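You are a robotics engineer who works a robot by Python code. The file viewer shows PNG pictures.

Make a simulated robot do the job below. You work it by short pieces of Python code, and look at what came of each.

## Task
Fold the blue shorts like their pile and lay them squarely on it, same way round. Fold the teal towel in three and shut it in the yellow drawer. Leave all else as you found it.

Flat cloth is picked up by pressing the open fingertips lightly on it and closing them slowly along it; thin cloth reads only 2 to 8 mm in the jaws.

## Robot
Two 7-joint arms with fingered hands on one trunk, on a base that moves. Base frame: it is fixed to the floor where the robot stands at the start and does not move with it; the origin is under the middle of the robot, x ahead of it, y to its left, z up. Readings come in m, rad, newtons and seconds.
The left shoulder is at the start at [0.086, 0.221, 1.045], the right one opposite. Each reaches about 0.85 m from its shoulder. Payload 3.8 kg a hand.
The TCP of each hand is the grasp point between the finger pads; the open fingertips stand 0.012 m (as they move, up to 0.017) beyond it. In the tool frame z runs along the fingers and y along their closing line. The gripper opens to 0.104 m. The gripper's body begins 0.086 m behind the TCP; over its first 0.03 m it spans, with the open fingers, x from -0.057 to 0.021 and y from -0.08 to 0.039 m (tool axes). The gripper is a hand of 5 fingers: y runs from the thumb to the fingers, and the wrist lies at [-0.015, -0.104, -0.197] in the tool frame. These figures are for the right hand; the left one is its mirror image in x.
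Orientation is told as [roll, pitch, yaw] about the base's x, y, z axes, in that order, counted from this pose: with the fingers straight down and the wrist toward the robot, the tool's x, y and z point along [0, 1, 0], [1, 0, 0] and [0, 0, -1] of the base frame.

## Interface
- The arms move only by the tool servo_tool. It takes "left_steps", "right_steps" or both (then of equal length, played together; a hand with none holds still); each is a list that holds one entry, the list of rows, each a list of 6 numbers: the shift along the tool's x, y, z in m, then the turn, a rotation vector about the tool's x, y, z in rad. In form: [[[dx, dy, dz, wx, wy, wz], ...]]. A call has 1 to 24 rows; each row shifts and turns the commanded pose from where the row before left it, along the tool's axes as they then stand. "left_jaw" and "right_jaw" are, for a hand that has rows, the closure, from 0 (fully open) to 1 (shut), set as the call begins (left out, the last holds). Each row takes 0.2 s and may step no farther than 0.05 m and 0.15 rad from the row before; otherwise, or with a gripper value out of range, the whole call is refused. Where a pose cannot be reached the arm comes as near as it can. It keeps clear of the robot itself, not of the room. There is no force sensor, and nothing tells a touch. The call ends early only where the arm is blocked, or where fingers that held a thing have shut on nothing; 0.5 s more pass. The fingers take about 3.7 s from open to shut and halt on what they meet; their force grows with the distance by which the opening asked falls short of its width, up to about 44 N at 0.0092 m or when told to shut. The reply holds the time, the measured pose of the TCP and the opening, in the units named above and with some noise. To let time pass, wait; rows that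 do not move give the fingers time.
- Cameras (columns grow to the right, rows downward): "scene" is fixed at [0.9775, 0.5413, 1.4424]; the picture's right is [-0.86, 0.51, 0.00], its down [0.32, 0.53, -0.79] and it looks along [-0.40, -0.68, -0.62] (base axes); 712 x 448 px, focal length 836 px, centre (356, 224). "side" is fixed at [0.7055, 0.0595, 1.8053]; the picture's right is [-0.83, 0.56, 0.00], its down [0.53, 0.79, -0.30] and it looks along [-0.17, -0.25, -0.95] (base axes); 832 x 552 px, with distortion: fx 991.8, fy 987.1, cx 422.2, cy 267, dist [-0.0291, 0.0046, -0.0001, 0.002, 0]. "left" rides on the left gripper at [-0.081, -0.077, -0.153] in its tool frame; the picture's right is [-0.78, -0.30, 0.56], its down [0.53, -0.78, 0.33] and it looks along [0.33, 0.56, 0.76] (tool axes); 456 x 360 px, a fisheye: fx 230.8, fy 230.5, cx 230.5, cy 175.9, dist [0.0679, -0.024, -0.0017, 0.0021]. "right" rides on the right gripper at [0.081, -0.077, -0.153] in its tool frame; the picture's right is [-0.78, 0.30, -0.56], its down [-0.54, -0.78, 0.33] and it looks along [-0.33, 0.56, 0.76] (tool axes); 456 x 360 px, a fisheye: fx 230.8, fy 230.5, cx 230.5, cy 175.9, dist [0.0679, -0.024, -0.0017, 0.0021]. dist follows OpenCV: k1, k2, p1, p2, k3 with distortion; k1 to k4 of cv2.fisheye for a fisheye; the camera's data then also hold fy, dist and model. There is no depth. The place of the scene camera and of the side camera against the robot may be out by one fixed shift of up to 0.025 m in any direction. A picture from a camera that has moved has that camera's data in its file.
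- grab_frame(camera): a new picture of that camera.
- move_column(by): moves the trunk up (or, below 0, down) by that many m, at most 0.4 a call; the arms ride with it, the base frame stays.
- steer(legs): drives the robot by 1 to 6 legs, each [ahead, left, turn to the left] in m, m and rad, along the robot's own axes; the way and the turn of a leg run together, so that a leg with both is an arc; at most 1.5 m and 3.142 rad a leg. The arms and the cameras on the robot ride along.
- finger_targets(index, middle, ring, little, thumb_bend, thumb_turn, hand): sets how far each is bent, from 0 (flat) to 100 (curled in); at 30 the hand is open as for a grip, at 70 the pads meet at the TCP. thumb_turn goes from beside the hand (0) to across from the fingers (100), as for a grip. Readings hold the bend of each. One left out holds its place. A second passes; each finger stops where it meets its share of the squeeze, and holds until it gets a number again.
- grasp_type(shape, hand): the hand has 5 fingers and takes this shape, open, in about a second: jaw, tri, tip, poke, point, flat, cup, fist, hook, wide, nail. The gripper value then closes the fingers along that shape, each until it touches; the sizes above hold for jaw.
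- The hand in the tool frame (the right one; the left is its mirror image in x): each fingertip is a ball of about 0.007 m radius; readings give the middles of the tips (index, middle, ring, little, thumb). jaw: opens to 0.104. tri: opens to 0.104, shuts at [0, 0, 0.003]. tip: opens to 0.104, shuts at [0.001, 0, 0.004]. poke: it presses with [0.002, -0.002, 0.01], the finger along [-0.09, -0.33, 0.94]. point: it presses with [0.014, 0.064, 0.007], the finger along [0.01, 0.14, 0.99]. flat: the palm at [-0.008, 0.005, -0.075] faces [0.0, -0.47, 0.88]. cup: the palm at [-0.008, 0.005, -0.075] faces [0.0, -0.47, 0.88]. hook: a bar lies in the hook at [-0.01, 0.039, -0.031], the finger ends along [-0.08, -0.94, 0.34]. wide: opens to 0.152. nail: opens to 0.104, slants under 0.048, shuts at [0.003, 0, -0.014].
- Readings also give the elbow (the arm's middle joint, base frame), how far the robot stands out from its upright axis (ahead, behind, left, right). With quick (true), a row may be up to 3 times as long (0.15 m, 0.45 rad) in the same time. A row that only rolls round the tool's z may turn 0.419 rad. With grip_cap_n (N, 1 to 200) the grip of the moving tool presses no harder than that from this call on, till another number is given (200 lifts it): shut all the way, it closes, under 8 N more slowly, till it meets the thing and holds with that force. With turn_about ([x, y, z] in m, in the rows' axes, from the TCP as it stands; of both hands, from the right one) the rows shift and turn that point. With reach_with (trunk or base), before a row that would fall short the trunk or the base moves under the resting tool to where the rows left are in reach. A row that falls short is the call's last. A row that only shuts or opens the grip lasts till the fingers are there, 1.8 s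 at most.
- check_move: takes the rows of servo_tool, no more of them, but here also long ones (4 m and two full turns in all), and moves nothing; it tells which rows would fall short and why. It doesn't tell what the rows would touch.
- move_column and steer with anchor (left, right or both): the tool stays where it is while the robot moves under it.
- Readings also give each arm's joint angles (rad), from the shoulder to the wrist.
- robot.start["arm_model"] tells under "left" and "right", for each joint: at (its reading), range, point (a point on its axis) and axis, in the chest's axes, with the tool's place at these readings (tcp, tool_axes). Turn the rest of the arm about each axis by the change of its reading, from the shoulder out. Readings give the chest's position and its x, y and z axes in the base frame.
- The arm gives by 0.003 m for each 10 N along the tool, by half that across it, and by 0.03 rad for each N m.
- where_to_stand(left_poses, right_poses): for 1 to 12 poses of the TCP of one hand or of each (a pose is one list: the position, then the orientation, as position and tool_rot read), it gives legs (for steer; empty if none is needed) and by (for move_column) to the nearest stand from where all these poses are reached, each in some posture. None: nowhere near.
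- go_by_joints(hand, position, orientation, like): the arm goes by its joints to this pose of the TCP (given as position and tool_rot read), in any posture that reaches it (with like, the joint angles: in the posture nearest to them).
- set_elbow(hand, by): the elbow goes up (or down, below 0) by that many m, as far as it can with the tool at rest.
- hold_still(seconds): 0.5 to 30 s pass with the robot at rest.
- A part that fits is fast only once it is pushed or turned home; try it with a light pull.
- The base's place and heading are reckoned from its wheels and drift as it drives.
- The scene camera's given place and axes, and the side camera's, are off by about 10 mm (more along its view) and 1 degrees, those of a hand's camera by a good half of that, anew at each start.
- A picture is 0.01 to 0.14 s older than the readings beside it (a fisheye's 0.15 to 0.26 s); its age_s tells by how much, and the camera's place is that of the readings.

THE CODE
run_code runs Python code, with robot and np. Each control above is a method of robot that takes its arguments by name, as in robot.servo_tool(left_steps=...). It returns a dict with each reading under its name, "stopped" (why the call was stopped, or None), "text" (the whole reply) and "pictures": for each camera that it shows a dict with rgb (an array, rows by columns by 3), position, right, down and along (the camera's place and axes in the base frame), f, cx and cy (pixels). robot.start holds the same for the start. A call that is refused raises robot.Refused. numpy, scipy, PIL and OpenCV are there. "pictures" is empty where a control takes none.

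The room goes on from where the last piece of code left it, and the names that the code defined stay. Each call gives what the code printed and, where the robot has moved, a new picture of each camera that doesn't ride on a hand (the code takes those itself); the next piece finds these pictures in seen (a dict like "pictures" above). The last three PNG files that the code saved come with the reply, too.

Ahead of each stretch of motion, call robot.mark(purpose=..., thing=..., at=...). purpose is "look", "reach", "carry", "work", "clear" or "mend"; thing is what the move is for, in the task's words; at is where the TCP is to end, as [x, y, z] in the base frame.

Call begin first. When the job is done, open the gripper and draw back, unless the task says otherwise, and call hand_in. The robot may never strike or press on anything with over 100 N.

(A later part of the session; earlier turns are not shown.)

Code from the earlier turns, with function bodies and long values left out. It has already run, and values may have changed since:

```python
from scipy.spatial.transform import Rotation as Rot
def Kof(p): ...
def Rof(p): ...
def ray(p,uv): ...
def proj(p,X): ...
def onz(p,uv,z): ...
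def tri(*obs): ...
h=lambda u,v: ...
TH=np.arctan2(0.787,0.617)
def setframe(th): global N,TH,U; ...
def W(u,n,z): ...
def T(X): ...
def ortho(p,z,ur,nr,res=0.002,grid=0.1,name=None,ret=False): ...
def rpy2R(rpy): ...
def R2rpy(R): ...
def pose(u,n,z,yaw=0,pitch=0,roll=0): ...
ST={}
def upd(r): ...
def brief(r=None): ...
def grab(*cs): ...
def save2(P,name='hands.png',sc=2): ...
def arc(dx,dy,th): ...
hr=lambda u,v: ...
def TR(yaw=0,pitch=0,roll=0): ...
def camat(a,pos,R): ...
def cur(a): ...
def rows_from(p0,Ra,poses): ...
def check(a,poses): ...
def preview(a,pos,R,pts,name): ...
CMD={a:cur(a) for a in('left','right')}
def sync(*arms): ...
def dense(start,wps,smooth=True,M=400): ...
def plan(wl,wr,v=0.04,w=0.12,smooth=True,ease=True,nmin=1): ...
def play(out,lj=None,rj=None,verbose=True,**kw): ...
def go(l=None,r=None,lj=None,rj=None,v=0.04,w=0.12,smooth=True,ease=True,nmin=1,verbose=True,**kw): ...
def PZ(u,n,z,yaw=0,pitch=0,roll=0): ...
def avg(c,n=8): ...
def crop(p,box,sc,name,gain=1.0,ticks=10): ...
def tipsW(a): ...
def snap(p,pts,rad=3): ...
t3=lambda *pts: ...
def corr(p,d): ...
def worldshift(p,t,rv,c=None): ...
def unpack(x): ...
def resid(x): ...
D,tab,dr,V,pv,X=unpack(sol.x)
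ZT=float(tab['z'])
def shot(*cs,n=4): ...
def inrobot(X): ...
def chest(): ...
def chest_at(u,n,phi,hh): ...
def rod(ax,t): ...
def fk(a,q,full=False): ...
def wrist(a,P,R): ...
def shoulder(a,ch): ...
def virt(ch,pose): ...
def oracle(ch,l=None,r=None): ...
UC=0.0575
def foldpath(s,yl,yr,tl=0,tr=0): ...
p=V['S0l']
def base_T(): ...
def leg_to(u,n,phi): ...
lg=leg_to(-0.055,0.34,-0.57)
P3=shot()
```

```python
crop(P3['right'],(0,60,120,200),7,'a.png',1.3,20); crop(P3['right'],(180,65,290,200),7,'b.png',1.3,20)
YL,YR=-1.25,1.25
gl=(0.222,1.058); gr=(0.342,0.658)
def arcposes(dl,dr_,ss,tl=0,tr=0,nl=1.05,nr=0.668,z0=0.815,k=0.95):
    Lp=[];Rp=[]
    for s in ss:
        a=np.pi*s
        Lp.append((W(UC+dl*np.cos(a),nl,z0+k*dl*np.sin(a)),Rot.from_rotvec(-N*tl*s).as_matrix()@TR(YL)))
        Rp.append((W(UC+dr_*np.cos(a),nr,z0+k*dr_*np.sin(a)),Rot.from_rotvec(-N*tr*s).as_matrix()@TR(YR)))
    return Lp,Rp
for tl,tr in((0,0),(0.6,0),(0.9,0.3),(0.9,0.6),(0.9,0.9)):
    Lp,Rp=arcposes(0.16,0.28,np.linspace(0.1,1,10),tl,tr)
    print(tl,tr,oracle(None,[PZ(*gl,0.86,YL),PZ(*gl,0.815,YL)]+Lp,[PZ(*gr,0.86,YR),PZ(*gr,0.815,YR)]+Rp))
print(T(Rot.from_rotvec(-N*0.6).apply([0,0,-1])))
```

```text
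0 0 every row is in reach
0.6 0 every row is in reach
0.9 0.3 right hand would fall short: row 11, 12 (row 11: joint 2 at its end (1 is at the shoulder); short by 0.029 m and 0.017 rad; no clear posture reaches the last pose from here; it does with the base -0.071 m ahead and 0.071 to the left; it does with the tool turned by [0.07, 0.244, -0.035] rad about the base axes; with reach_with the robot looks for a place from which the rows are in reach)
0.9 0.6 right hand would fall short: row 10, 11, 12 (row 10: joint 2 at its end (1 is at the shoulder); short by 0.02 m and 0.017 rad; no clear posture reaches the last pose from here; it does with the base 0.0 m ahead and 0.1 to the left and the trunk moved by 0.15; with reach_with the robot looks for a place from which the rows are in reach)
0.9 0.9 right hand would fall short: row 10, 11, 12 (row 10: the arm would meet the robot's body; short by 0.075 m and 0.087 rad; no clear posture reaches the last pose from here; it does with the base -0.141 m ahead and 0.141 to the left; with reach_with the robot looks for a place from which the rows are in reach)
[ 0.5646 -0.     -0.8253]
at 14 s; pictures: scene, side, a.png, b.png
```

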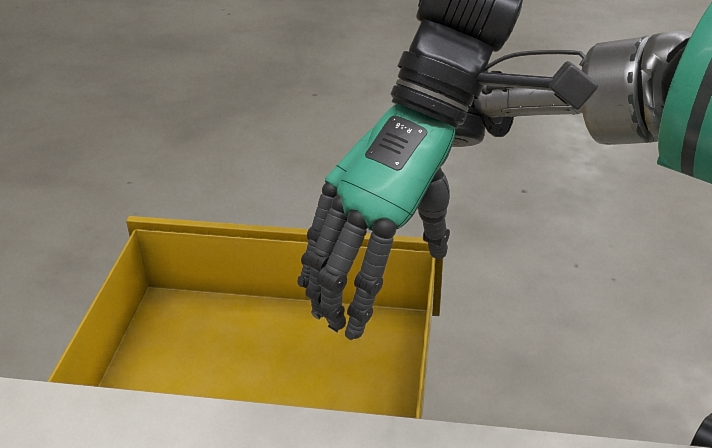

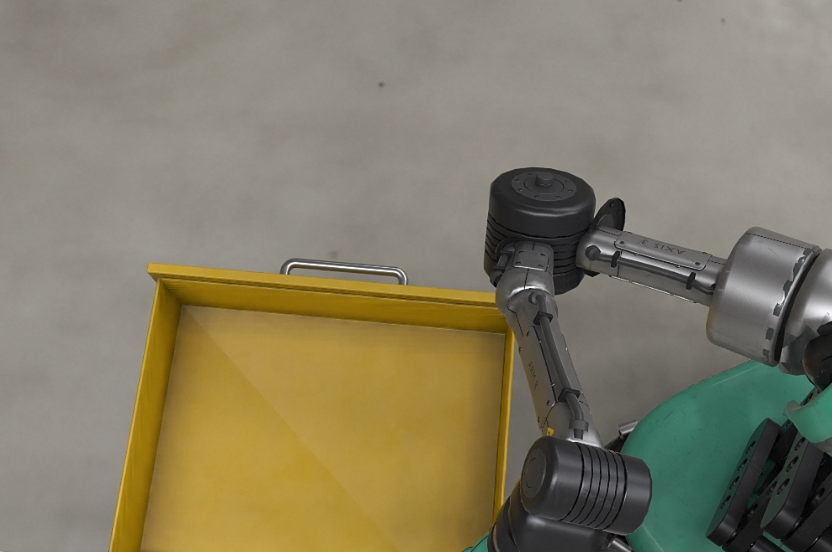

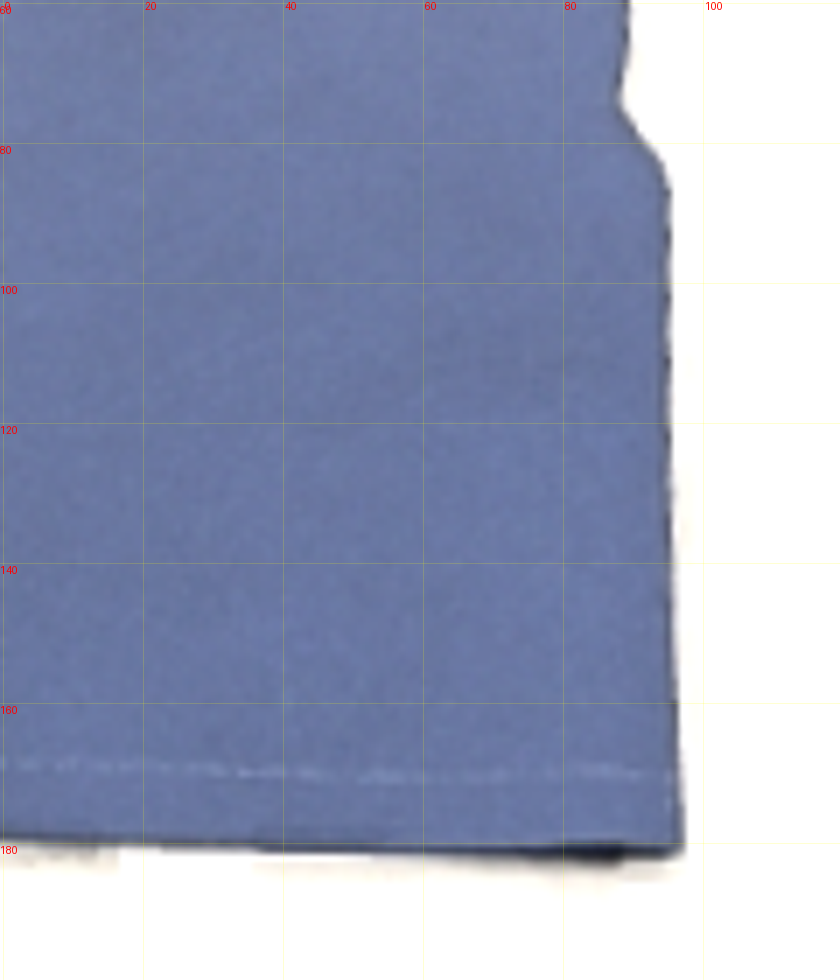

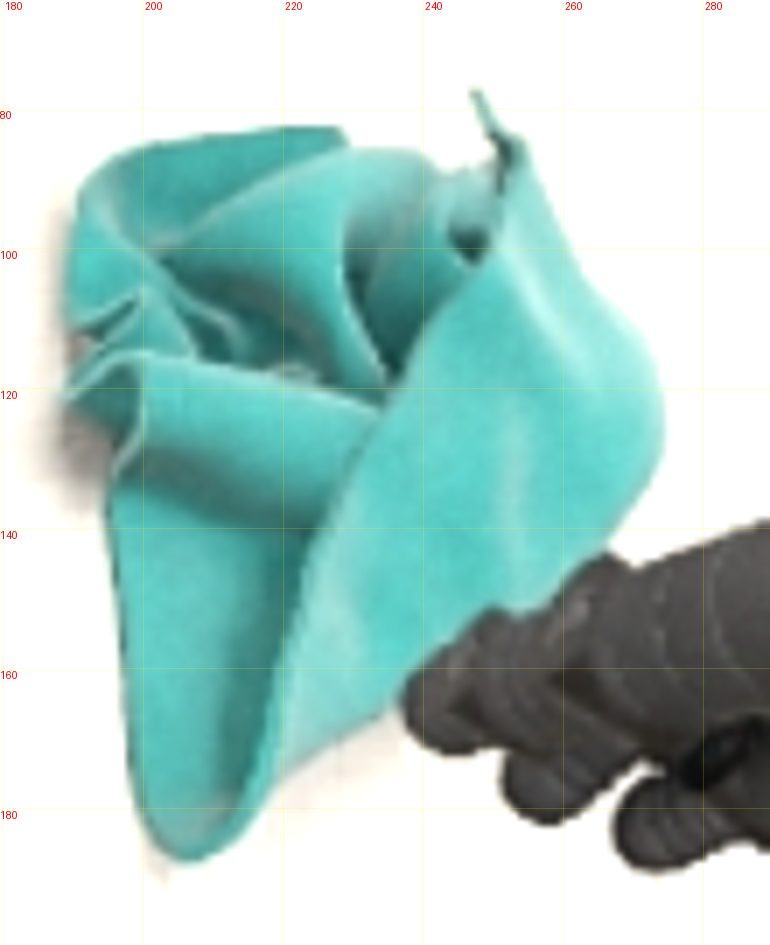

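```python
gl=(0.226,1.060); gr=(0.345,0.658)
robot.mark(purpose='reach',thing='blue shorts',at=list(W(*gr,0.818)))
r=go(l=[PZ(0.12,1.04,0.93,-0.9,-0.05),PZ(*gl,0.842,YL)],r=[PZ(0.38,0.63,0.92,0.75),PZ(*gr,0.842,YR)],lj=0.42,rj=0.42)
def showtips():
    for a in('left','right'): print(a,ST[a+'_bend'],'\n',T(tipsW(a)).round(4).tolist())
showtips(); print(ST['left_fingertips'])
P=shot(); save2(P)
```

```text
t 18.3 stopped None base [0.1695, 0.2967, 0.327] baseT [-0.0578  0.3368] chest [-0.0343  0.3746  1.0611]
  left [0.2255 1.0594 0.8437] rpy [ 0.      0.     -1.2468] w 0.0605 elbow [-0.0857  0.7883  0.996 ] q [1.56, 0.202, -0.667, 0.616, 1.023, -1.208, -0.525]
  right [0.3438 0.6572 0.842 ] rpy [0.002  0.001  1.2492] w 0.0605 elbow [0.4223 0.34   0.9028] q [1.009, 0.731, -0.496, 1.752, 1.635, -1.773, -1.035]
  err left [-0.0005 -0.0006  0.0017] [0.     0.     0.0032]
  err right [-0.0012 -0.0008 -0.    ] [-0.0019  0.0012 -0.0008]
left [47.0, 47.0, 47.0, 47.0, 47.0, 99.0] 
 [[0.2624, 1.065, 0.8405], [0.2564, 1.0817, 0.8395], [0.2535, 1.0976, 0.8436], [0.2499, 1.1116, 0.8562], [0.1898, 1.046, 0.8407]]
right [47.0, 47.0, 47.0, 48.0, 47.0, 100.0] 
 [[0.3058, 0.6628, 0.8382], [0.3117, 0.6799, 0.8383], [0.3152, 0.6956, 0.8412], [0.3222, 0.7076, 0.8529], [0.3801, 0.6452, 0.8398]]
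[[-0.0065, 0.0368, 0.0032], [0.0113, 0.0364, 0.0042], [0.0273, 0.0387, 0.0001], [0.0417, 0.0398, -0.0125], [-0.0014, -0.0381, 0.003]]
at 18 s; pictures: scene, side, hands.png
```

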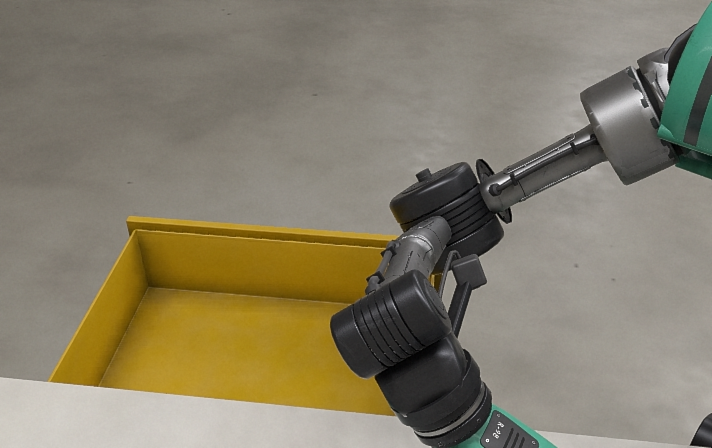

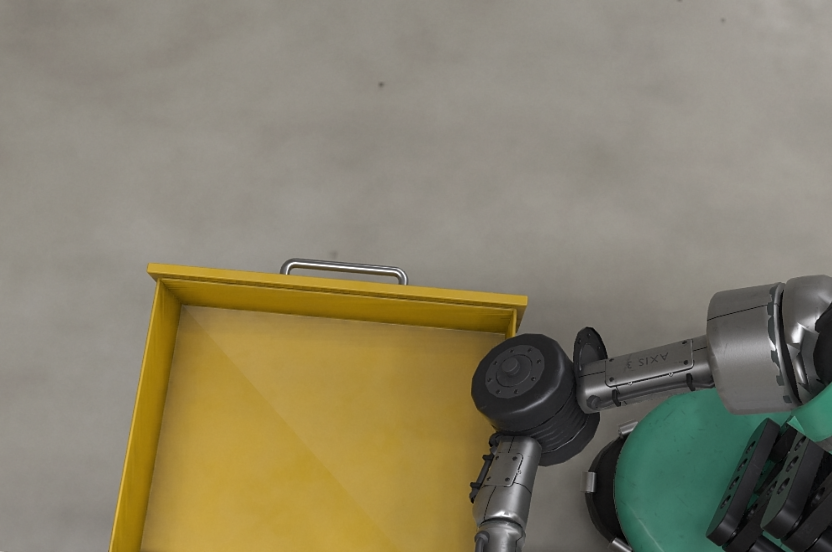

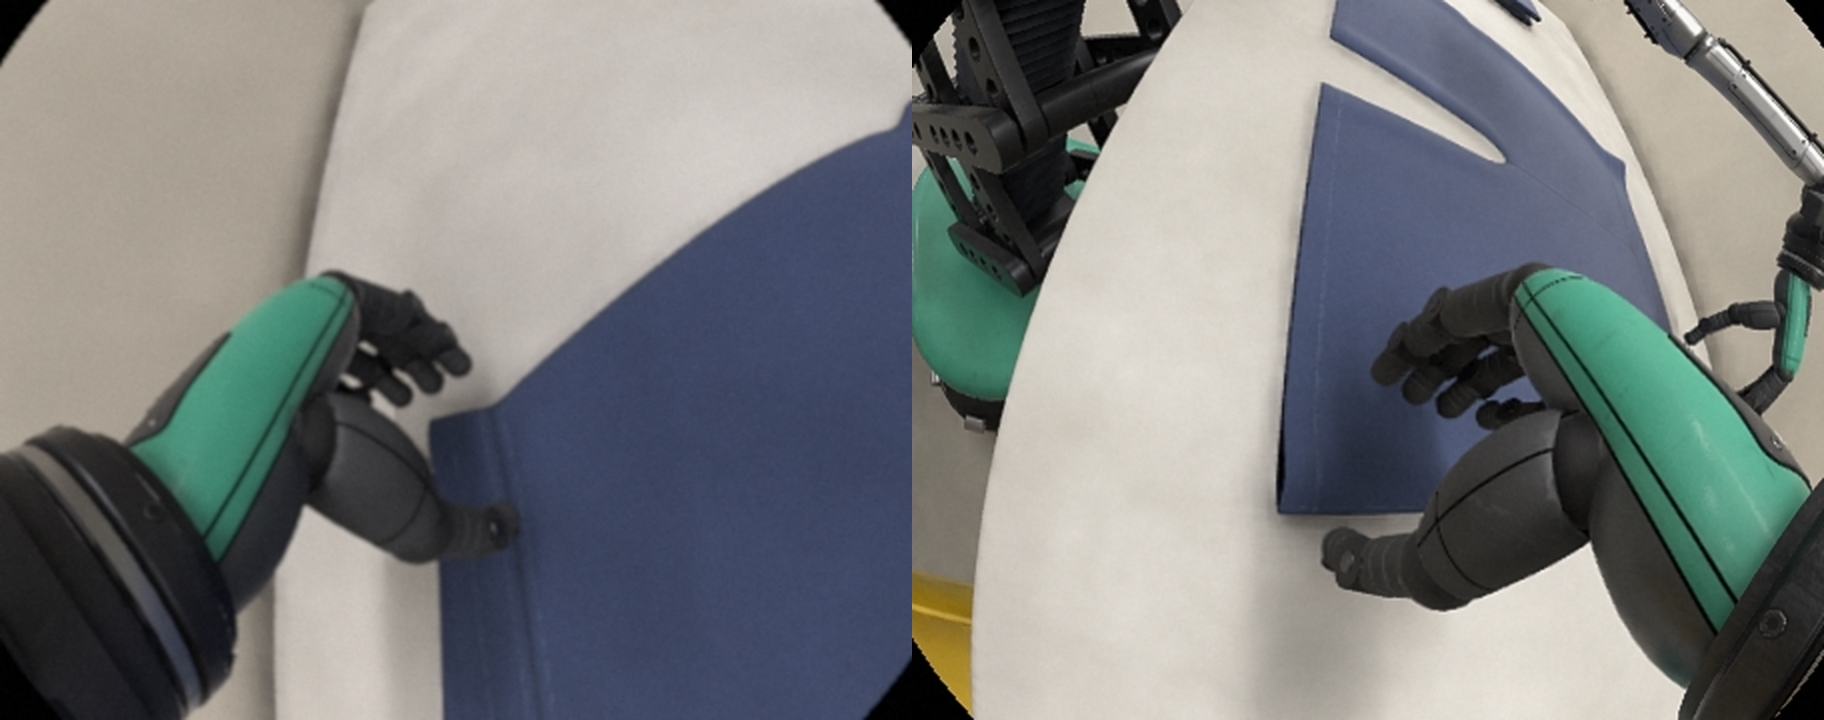

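```python
print(T(onz(P['left'],[h(430,421),h(497,405)],0.808)),T(onz(P['right'],[hr(1279,513),hr(1440,513)],0.805)))
def dz(): return {a:round(float(np.mean([cur(a)[0][2]])-CMD[a][0][2]),4) for a in CMD}
gl=(0.228,1.058); gr=(0.345,0.660)
go(l=[PZ(*gl,0.814,YL)],r=[PZ(*gr,0.814,YR)],v=0.012); showtips()
go(l=[PZ(*gl,0.810,YL)],r=[PZ(*gr,0.810,YR)],v=0.004); showtips()
P=shot(); save2(P)
```

```text
[[0.2484 1.1065 0.808 ]
 [0.2491 1.0639 0.808 ]] [[0.3665 0.6325 0.805 ]
 [0.3601 0.7181 0.805 ]]
t 19.5 stopped None base [0.1695, 0.2967, 0.327] baseT [-0.0578  0.3368] chest [-0.0349  0.3743  1.0614]
  left [0.227  1.0579 0.816 ] rpy [ 0.002  -0.001  -1.2448] w 0.0605 elbow [-0.0846  0.7852  0.9838] q [1.517, 0.194, -0.663, 0.604, 1.014, -1.161, -0.543]
  right [0.3444 0.6586 0.8177] rpy [-0.002  -0.005   1.2472] w 0.0602 elbow [0.4181 0.3339 0.8951] q [0.962, 0.733, -0.503, 1.738, 1.609, -1.733, -1.084]
  err left [-0.001  -0.0001  0.002 ] [ 0.0015 -0.0016  0.0052]
  err right [-0.0006 -0.0014  0.0037] [ 0.0053  0.001  -0.0028]
left [47.0, 47.0, 47.0, 47.0, 47.0, 99.0] 
 [[0.264, 1.0635, 0.8128], [0.2579, 1.0802, 0.8119], [0.255, 1.0961, 0.816], [0.2514, 1.1101, 0.8286], [0.1914, 1.0443, 0.813]]
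right [47.0, 47.0, 47.0, 48.0, 47.0, 100.0] 
 [[0.3065, 0.6643, 0.8141], [0.3126, 0.6805, 0.8149], [0.3159, 0.6971, 0.8173], [0.323, 0.709, 0.829], [0.3807, 0.6466, 0.8153]]
t 20.1 stopped None base [0.1695, 0.2967, 0.327] baseT [-0.0578  0.3368] chest [-0.0351  0.3739  1.0614]
  left [0.2271 1.0573 0.8124] rpy [ 0.002  -0.001  -1.2448] w 0.0605 elbow [-0.084   0.7845  0.9829] q [1.513, 0.192, -0.663, 0.599, 1.014, -1.154, -0.546]
  right [0.3441 0.6587 0.8172] rpy [-0.005  -0.016   1.2472] w 0.0594 elbow [0.4174 0.3335 0.894 ] q [0.956, 0.733, -0.499, 1.735, 1.614, -1.726, -1.091]
  err left [-0.0009 -0.0007  0.0024] [ 0.0015 -0.0016  0.0052]
  err right [-0.0009 -0.0013  0.0072] [ 0.0162  0.0043 -0.0028]
left [47.0, 47.0, 47.0, 47.0, 47.0, 99.0] 
 [[0.2641, 1.0629, 0.8092], [0.258, 1.0797, 0.8083], [0.255, 1.0955, 0.8124], [0.2515, 1.1095, 0.825], [0.1915, 1.0438, 0.8094]]
right [48.0, 48.0, 47.0, 48.0, 47.0, 100.0] 
 [[0.3078, 0.6646, 0.8134], [0.3123, 0.6806, 0.8148], [0.3155, 0.6972, 0.8173], [0.3228, 0.7091, 0.829], [0.3803, 0.6467, 0.8144]]
at 20 s; pictures: scene, side, hands.png
```

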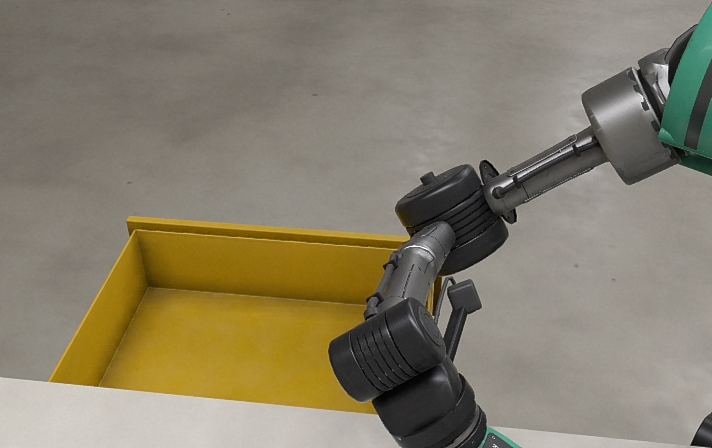

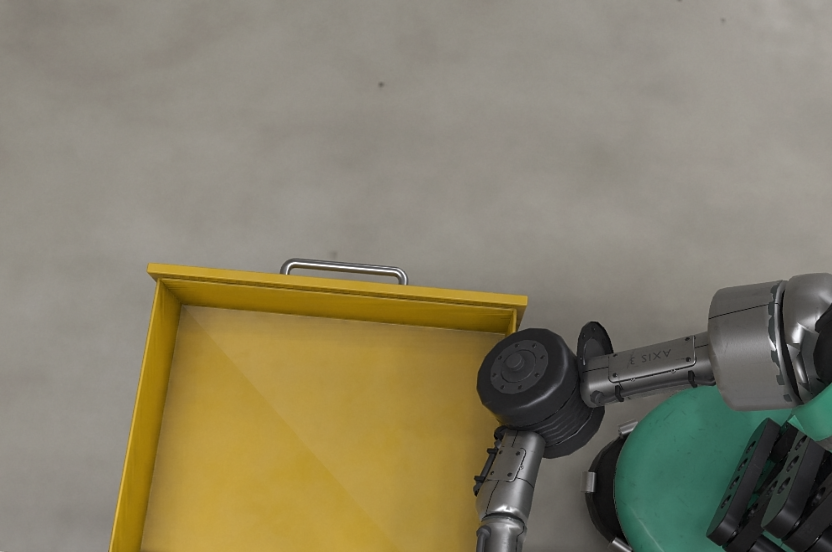

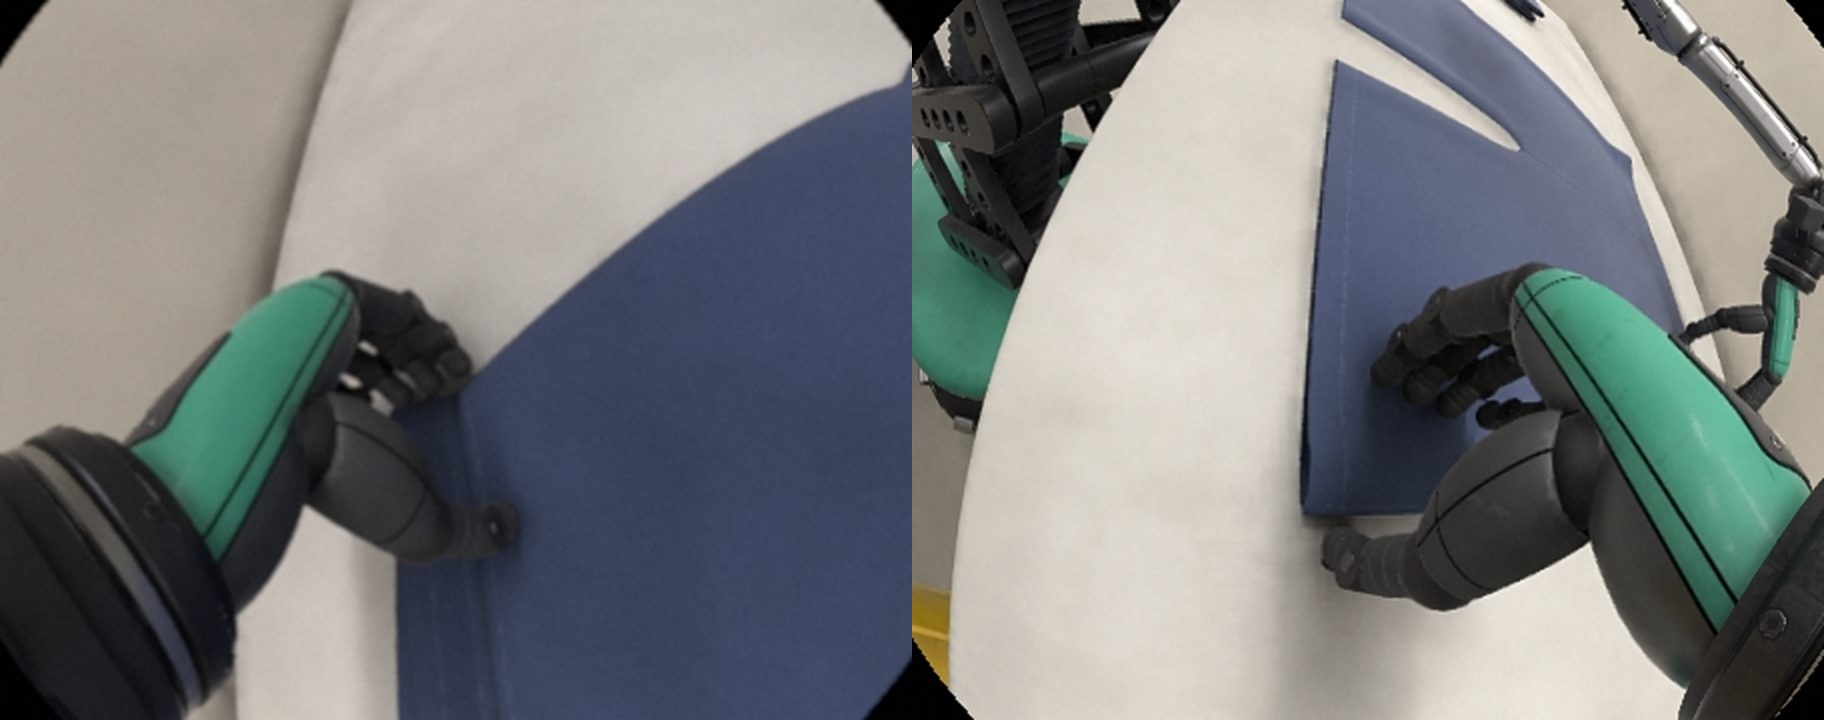

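```python
go(l=[PZ(*gl,0.806,YL)],r=[PZ(*gr,0.8135,YR)],v=0.004); showtips()
if cur('left')[0][2]-CMD['left'][0][2]<0.0042:
    go(l=[PZ(*gl,0.803,YL)],v=0.004); showtips()
```

```text
t 21.1 stopped None base [0.1695, 0.2967, 0.327] baseT [-0.0578  0.3368] chest [-0.035   0.3736  1.0613]
  left [0.2277 1.0575 0.8122] rpy [ 0.004   0.002  -1.2448] w 0.0605 elbow [-0.0826  0.7845  0.984 ] q [1.518, 0.185, -0.663, 0.585, 1.012, -1.152, -0.55]
  right [0.344  0.6584 0.8183] rpy [-0.005  -0.011   1.2482] w 0.0599 elbow [0.418 0.334 0.894] q [0.958, 0.733, -0.499, 1.738, 1.611, -1.73, -1.086]
  err left [-0.0003 -0.0005  0.0062] [0.0045 0.0004 0.0052]
  err right [-0.001  -0.0016  0.0048] [ 0.012   0.0016 -0.0018]
left [47.0, 47.0, 47.0, 47.0, 47.0, 100.0] 
 [[0.2646, 1.0632, 0.8089], [0.2586, 1.0799, 0.808], [0.2556, 1.0958, 0.8121], [0.2521, 1.1097, 0.8248], [0.1907, 1.0449, 0.8097]]
right [46.0, 47.0, 47.0, 48.0, 47.0, 100.0] 
 [[0.3054, 0.6649, 0.8138], [0.3128, 0.6806, 0.8141], [0.3154, 0.6968, 0.8182], [0.3226, 0.7087, 0.8299], [0.3802, 0.6464, 0.8157]]
at 21 s; pictures: scene, side
```

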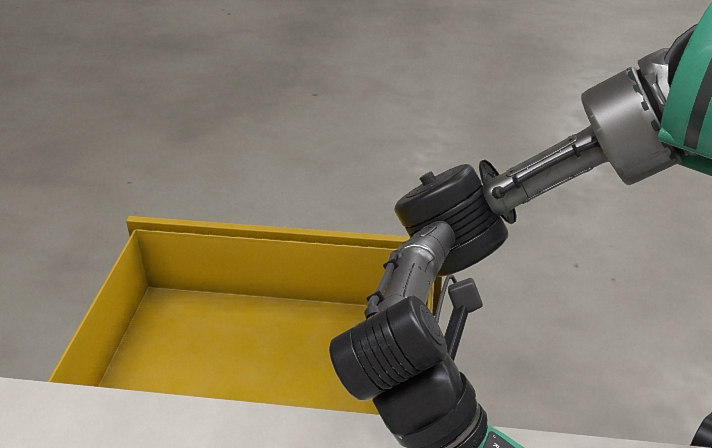

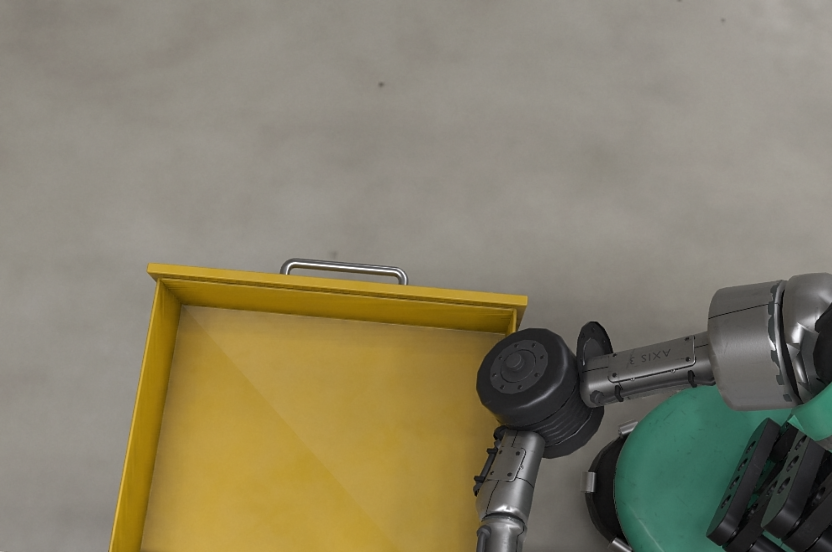

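```python
def pinch(spec,n=11,hold=3,jaw=1.0,**kw):
    """spec: arm -> (shift along tool y, cmd z)"""
    out={}
    for a,(sh,z) in spec.items():
        p,R=CMD[a]; y=R[:,1].copy(); y[2]=0; Ps=[]
        for i in range(1,n+hold+1):
            q=p+y*sh*min(i/n,1); q[2]=z if z is not None else p[2]; Ps.append((q,R))
        out[a]=Ps
    return play(out,lj=jaw if 'left' in spec else None,rj=jaw if 'right' in spec else None,**kw)
robot.mark(purpose='reach',thing='blue shorts',at=list(W(0.322,0.668,0.815)))
r=pinch({'left':(-0.024,0.8075),'right':(0.024,0.814)}); showtips()
P=shot(); save2(P)
```

```text
t 24.4 stopped None base [0.1695, 0.2967, 0.327] baseT [-0.0578  0.3368] chest [-0.0352  0.3742  1.0605]
  left [0.204  1.0498 0.8114] rpy [ 0.001  -0.002  -1.2468] w 0.0 elbow [-0.1211  0.7916  0.9608] q [1.433, 0.318, -0.716, 0.829, 1.066, -1.19, -0.457]
  right [0.3204 0.6669 0.819 ] rpy [-0.003  -0.004   1.2472] w 0.0 elbow [0.4143 0.3436 0.8898] q [0.97, 0.696, -0.529, 1.775, 1.583, -1.716, -1.023]
  err left [-0.0012 -0.0006  0.0039] [ 0.0002 -0.0022  0.0032]
  err right [-0.0019 -0.0006  0.005 ] [ 0.005  -0.0004 -0.0028]
left [70.0, 72.0, 72.0, 72.0, 66.0, 100.0] 
 [[0.2085, 1.0439, 0.807], [0.2015, 1.0609, 0.8083], [0.1957, 1.0766, 0.8118], [0.1912, 1.0908, 0.8234], [0.1932, 1.0451, 0.8093]]
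right [67.0, 70.0, 71.0, 46.0, 70.0, 100.0] 
 [[0.3129, 0.6629, 0.8146], [0.3184, 0.6822, 0.8149], [0.3293, 0.6925, 0.8184], [0.2957, 0.7204, 0.8321], [0.3297, 0.6655, 0.8149]]
at 25 s; pictures: scene, side, hands.png
```

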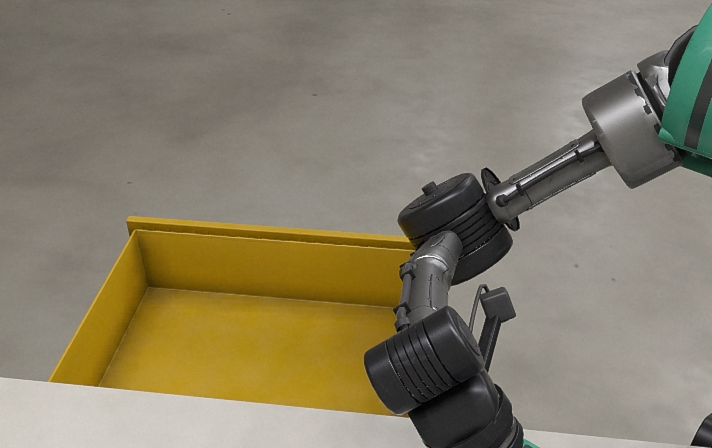

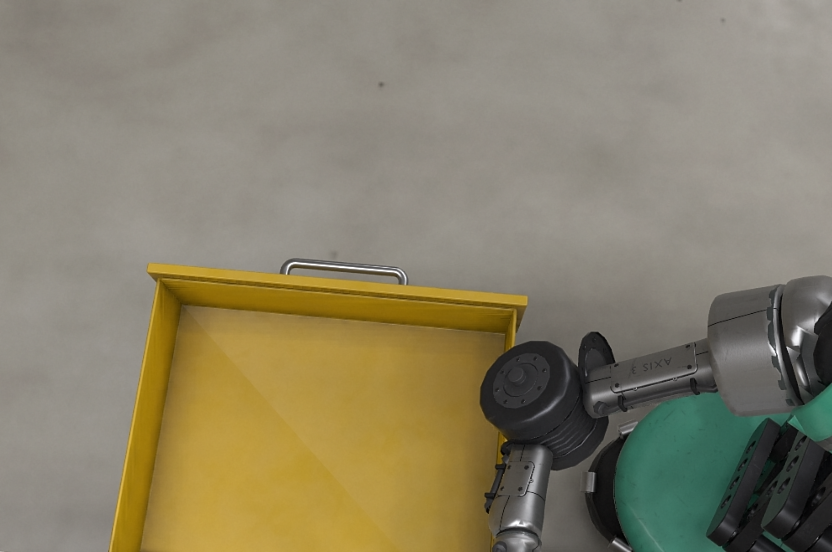

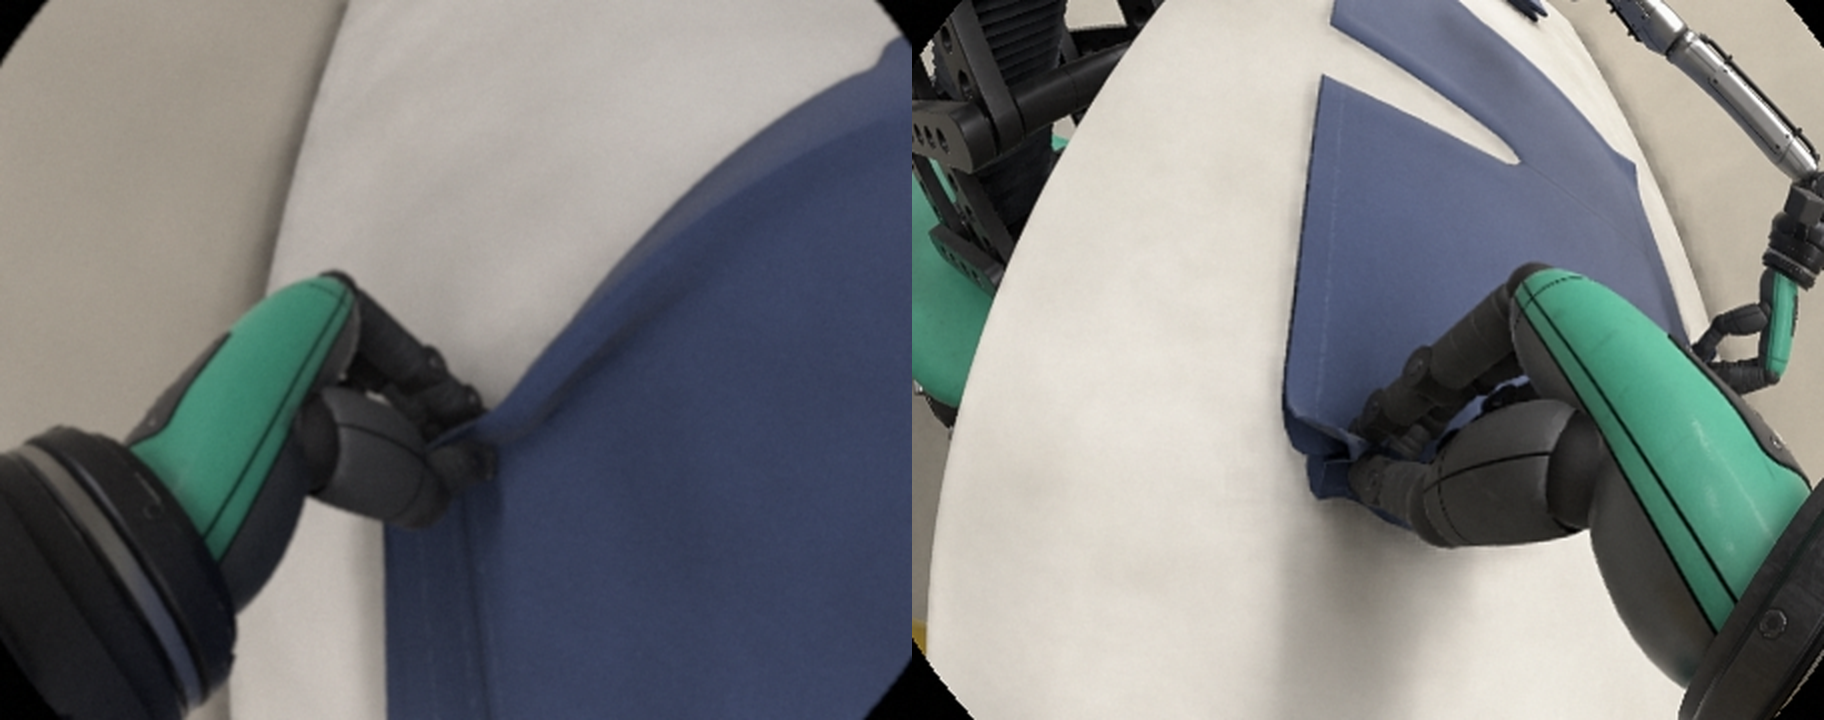

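```python
crop(P['left'],(180,150,330,280),6,'a.png',2.0,0); crop(P['right'],(160,160,290,280),6,'b.png',1.8,0)
def arcp(ss,tl=0.6,tr=0.0):
    Lp=[];Rp=[]
    for s in ss:
        a=np.pi*s
        for out,d,n,y,tt,z0 in((Lp,0.147,1.0504,YL,tl,0.812),(Rp,0.265,0.6675,YR,tr,0.818)):
            k=1-0.10*np.sin(2*a)**2-0.03*np.sin(a)
            out.append((W(UC+k*d*np.cos(a),n,z0+k*d*np.sin(a)),Rot.from_rotvec(-N*tt*s).as_matrix()@TR(y)))
    return Lp,Rp
robot.mark(purpose='work',thing='blue shorts',at=list(W(-0.21,0.667,0.83)))
Lp,Rp=arcp([0.05,0.1,0.16,0.22])
go(l=Lp,r=Rp,v=0.025); showtips()
P=shot(); save2(P)
```

```text
t 26.7 stopped None base [0.1695, 0.2967, 0.327] baseT [-0.0578  0.3368] chest [-0.0342  0.3754  1.0606]
  left [0.1566 1.0505 0.8971] rpy [-0.035  -0.128  -1.2468] w 0.0 elbow [-0.1781  0.8028  0.9599] q [1.391, 0.508, -0.585, 1.127, 1.173, -1.302, -0.398]
  right [0.2374 0.6665 0.9679] rpy [0.002  0.005  1.2492] w 0.0 elbow [0.4279 0.4069 0.96  ] q [1.367, 0.618, -0.648, 1.895, 1.796, -1.768, -0.586]
  err left [-0.001   0.0001  0.0022] [ 0.0053 -0.005   0.0014]
  err right [-0.0007 -0.001   0.0005] [-0.0053 -0.001  -0.0008]
left [70.0, 72.0, 72.0, 72.0, 66.0, 100.0] 
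 [[0.1617, 1.0447, 0.8933], [0.1539, 1.0619, 0.8926], [0.1484, 1.0774, 0.8966], [0.1424, 1.0915, 0.9076], [0.1461, 1.0459, 0.8935]]
right [67.0, 69.0, 71.0, 47.0, 70.0, 100.0] 
 [[0.2309, 0.6624, 0.9634], [0.235, 0.6813, 0.9625], [0.2463, 0.6921, 0.9671], [0.2138, 0.7193, 0.9785], [0.2462, 0.6646, 0.9651]]
at 27 s; pictures: scene, side, a.png, b.png, hands.png
```

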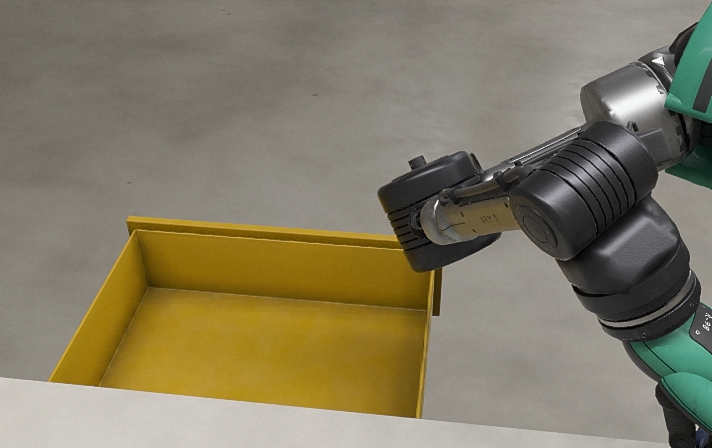

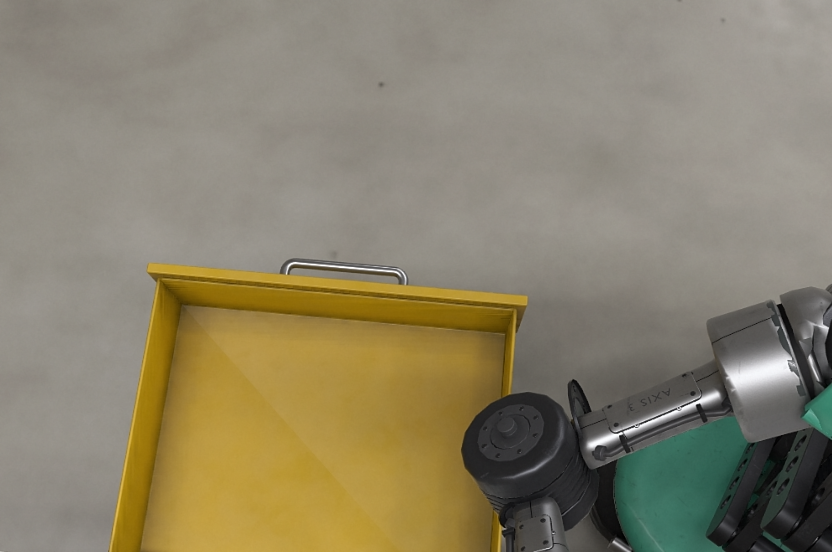

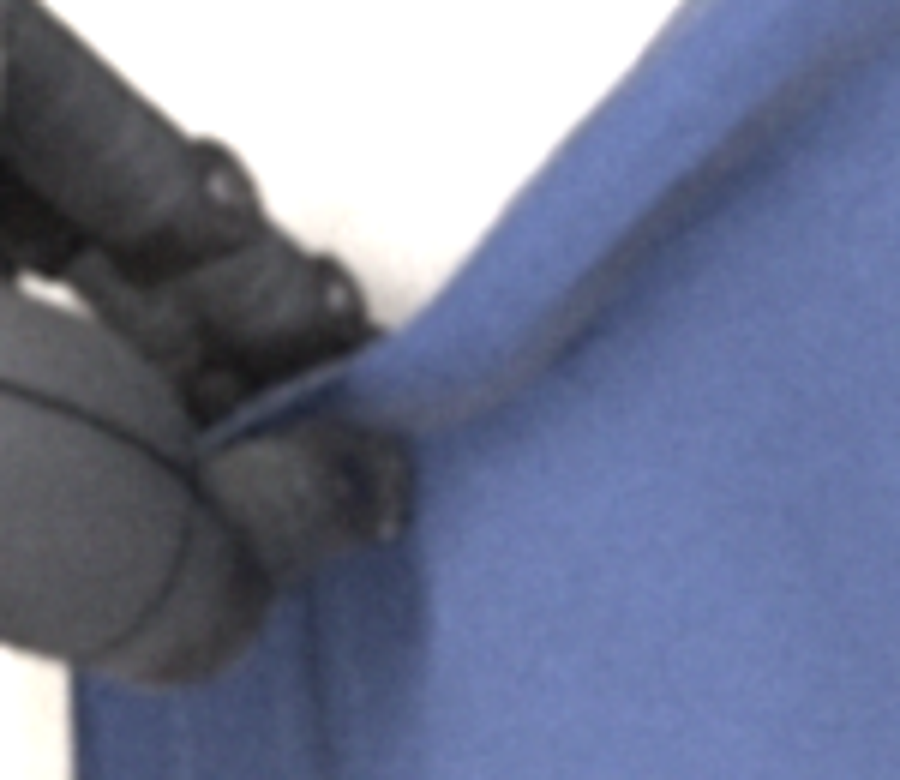

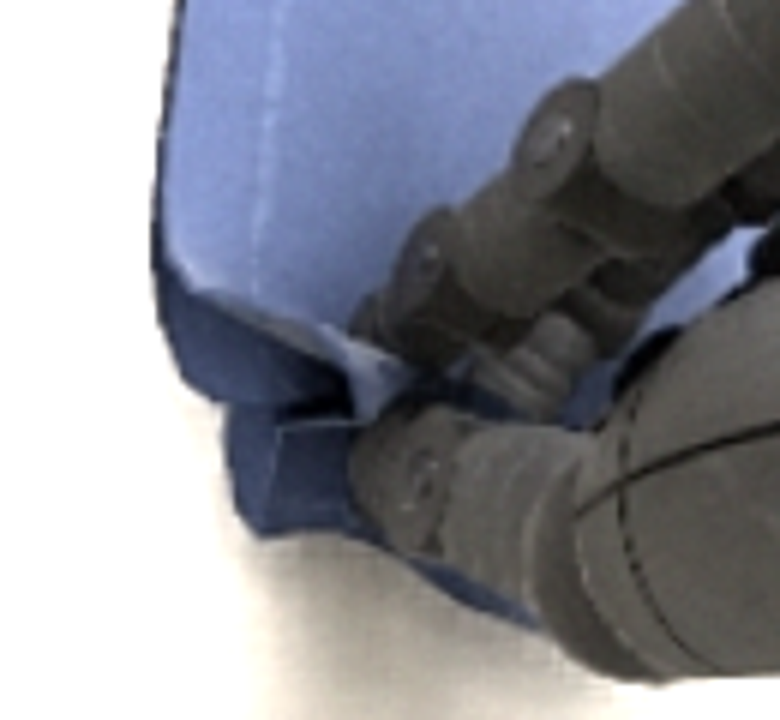

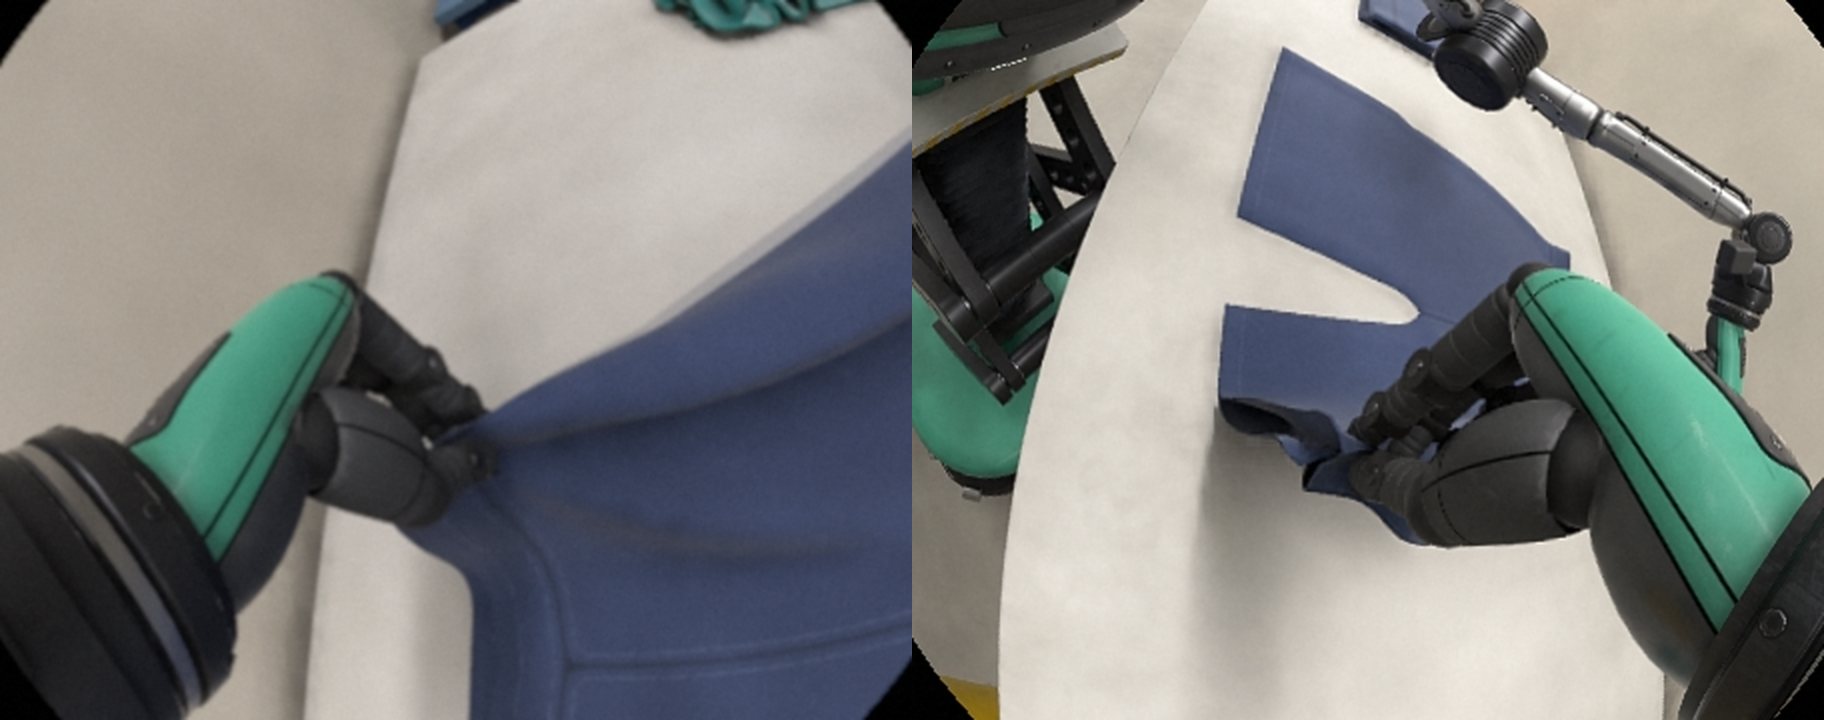

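```python
print(T(onz(P['right'],[hr(1284,47),hr(1238,215),hr(1226,305),hr(1419,315),hr(1218,398)],0.805)), T(onz(P['left'],[h(570,665)],0.805)))
Lp,Rp=arcp([0.3,0.4,0.5,0.56])
go(l=Lp,r=Rp,v=0.035)
P=shot(); save2(P)
```

```text
[[-0.2499  0.6226  0.805 ]
 [ 0.0233  0.6263  0.805 ]
 [ 0.108   0.6329  0.805 ]
 [ 0.0567  0.8149  0.805 ]
 [ 0.1795  0.6392  0.805 ]] [[0.0568 1.0428 0.805 ]]
t 29.6 stopped None base [0.1695, 0.2967, 0.327] baseT [-0.0578  0.3368] chest [-0.0339  0.3754  1.0604]
  left [0.0305 1.0504 0.9517] rpy [-0.107  -0.316  -1.2308] w 0.0 elbow [-0.2842  0.7856  0.9451] q [1.159, 0.822, -0.291, 1.398, 1.475, -1.339, -0.468]
  right [0.0092 0.6667 1.067 ] rpy [ 0.002  -0.001   1.2532] w 0.0 elbow [0.3498 0.5251 1.0719] q [1.845, 0.169, -0.932, 1.852, 1.824, -1.532, -0.044]
  err left [-0.0007 -0.      0.0015] [0.0032 0.0012 0.0024]
  err right [-0.0008 -0.0008 -0.0001] [-0.0002  0.0022  0.0032]
at 32 s; pictures: scene, side, hands.png
```

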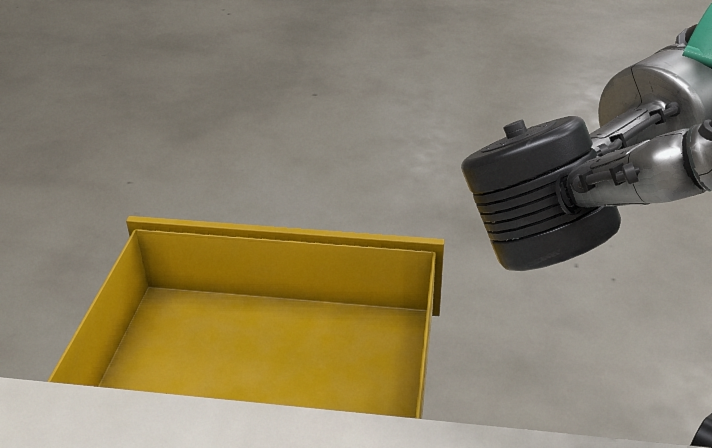

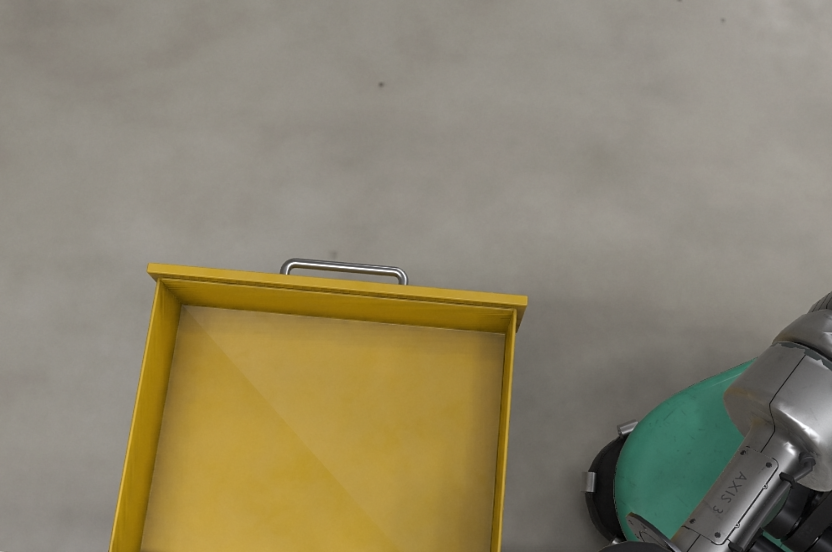

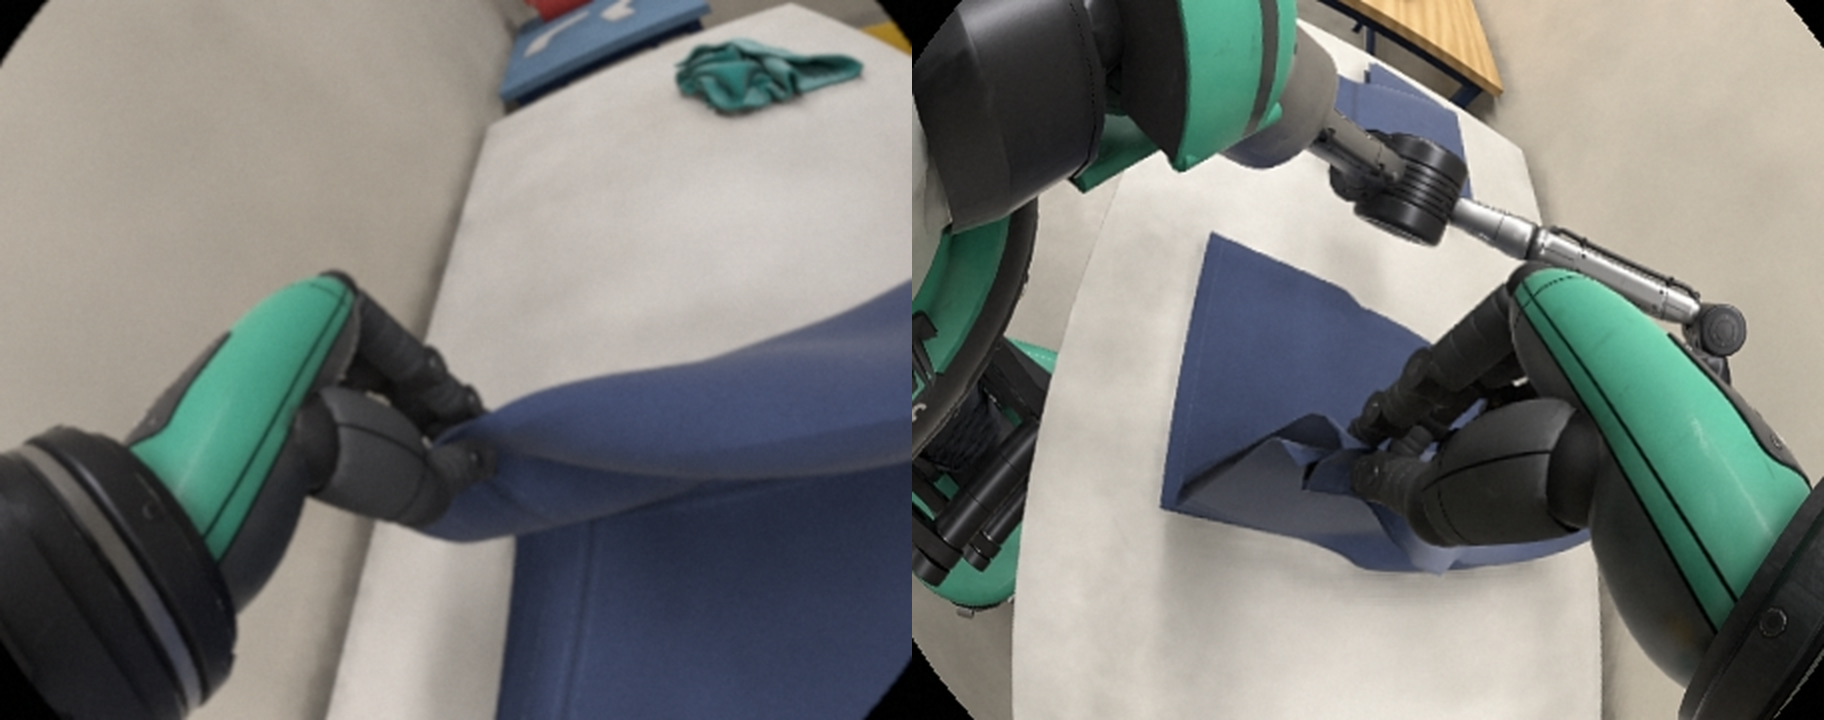

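```python
Lp,Rp=arcp([0.64,0.72,0.8,0.88,0.94])
print(oracle(None,Lp,Rp))
go(l=Lp,r=Rp,v=0.03)
P=shot(); save2(P)
ortho(P['left'],ZT+.008,(-0.4,0.3),(0.5,1.2),0.001,name='o1.png');ortho(P['right'],ZT+.008,(-0.4,0.3),(0.5,1.2),0.001,name='o2.png')
```

```text
every row is in reach
t 35.1 stopped None base [0.1695, 0.2967, 0.327] baseT [-0.0578  0.3368] chest [-0.0342  0.3753  1.0606]
  left [-0.0849  1.0502  0.8402] rpy [-0.196  -0.538  -1.1938] w 0.0 elbow [-0.3472  0.7156  0.8821] q [0.574, 0.862, 0.157, 1.351, 1.815, -1.244, -0.934]
  right [-0.198   0.6666  0.867 ] rpy [ 0.     -0.001   1.2542] w 0.0 elbow [0.2262 0.5761 1.091 ] q [1.984, -0.271, -1.6, 1.737, 1.553, -0.845, 0.251]
  err left [-0.0008 -0.0002  0.0012] [-0.0011 -0.0059  0.0028]
  err right [-0.0002 -0.0009  0.0003] [0.0008 0.0005 0.0042]
at 35 s; pictures: scene, side, hands.png, o1.png, o2.png
```

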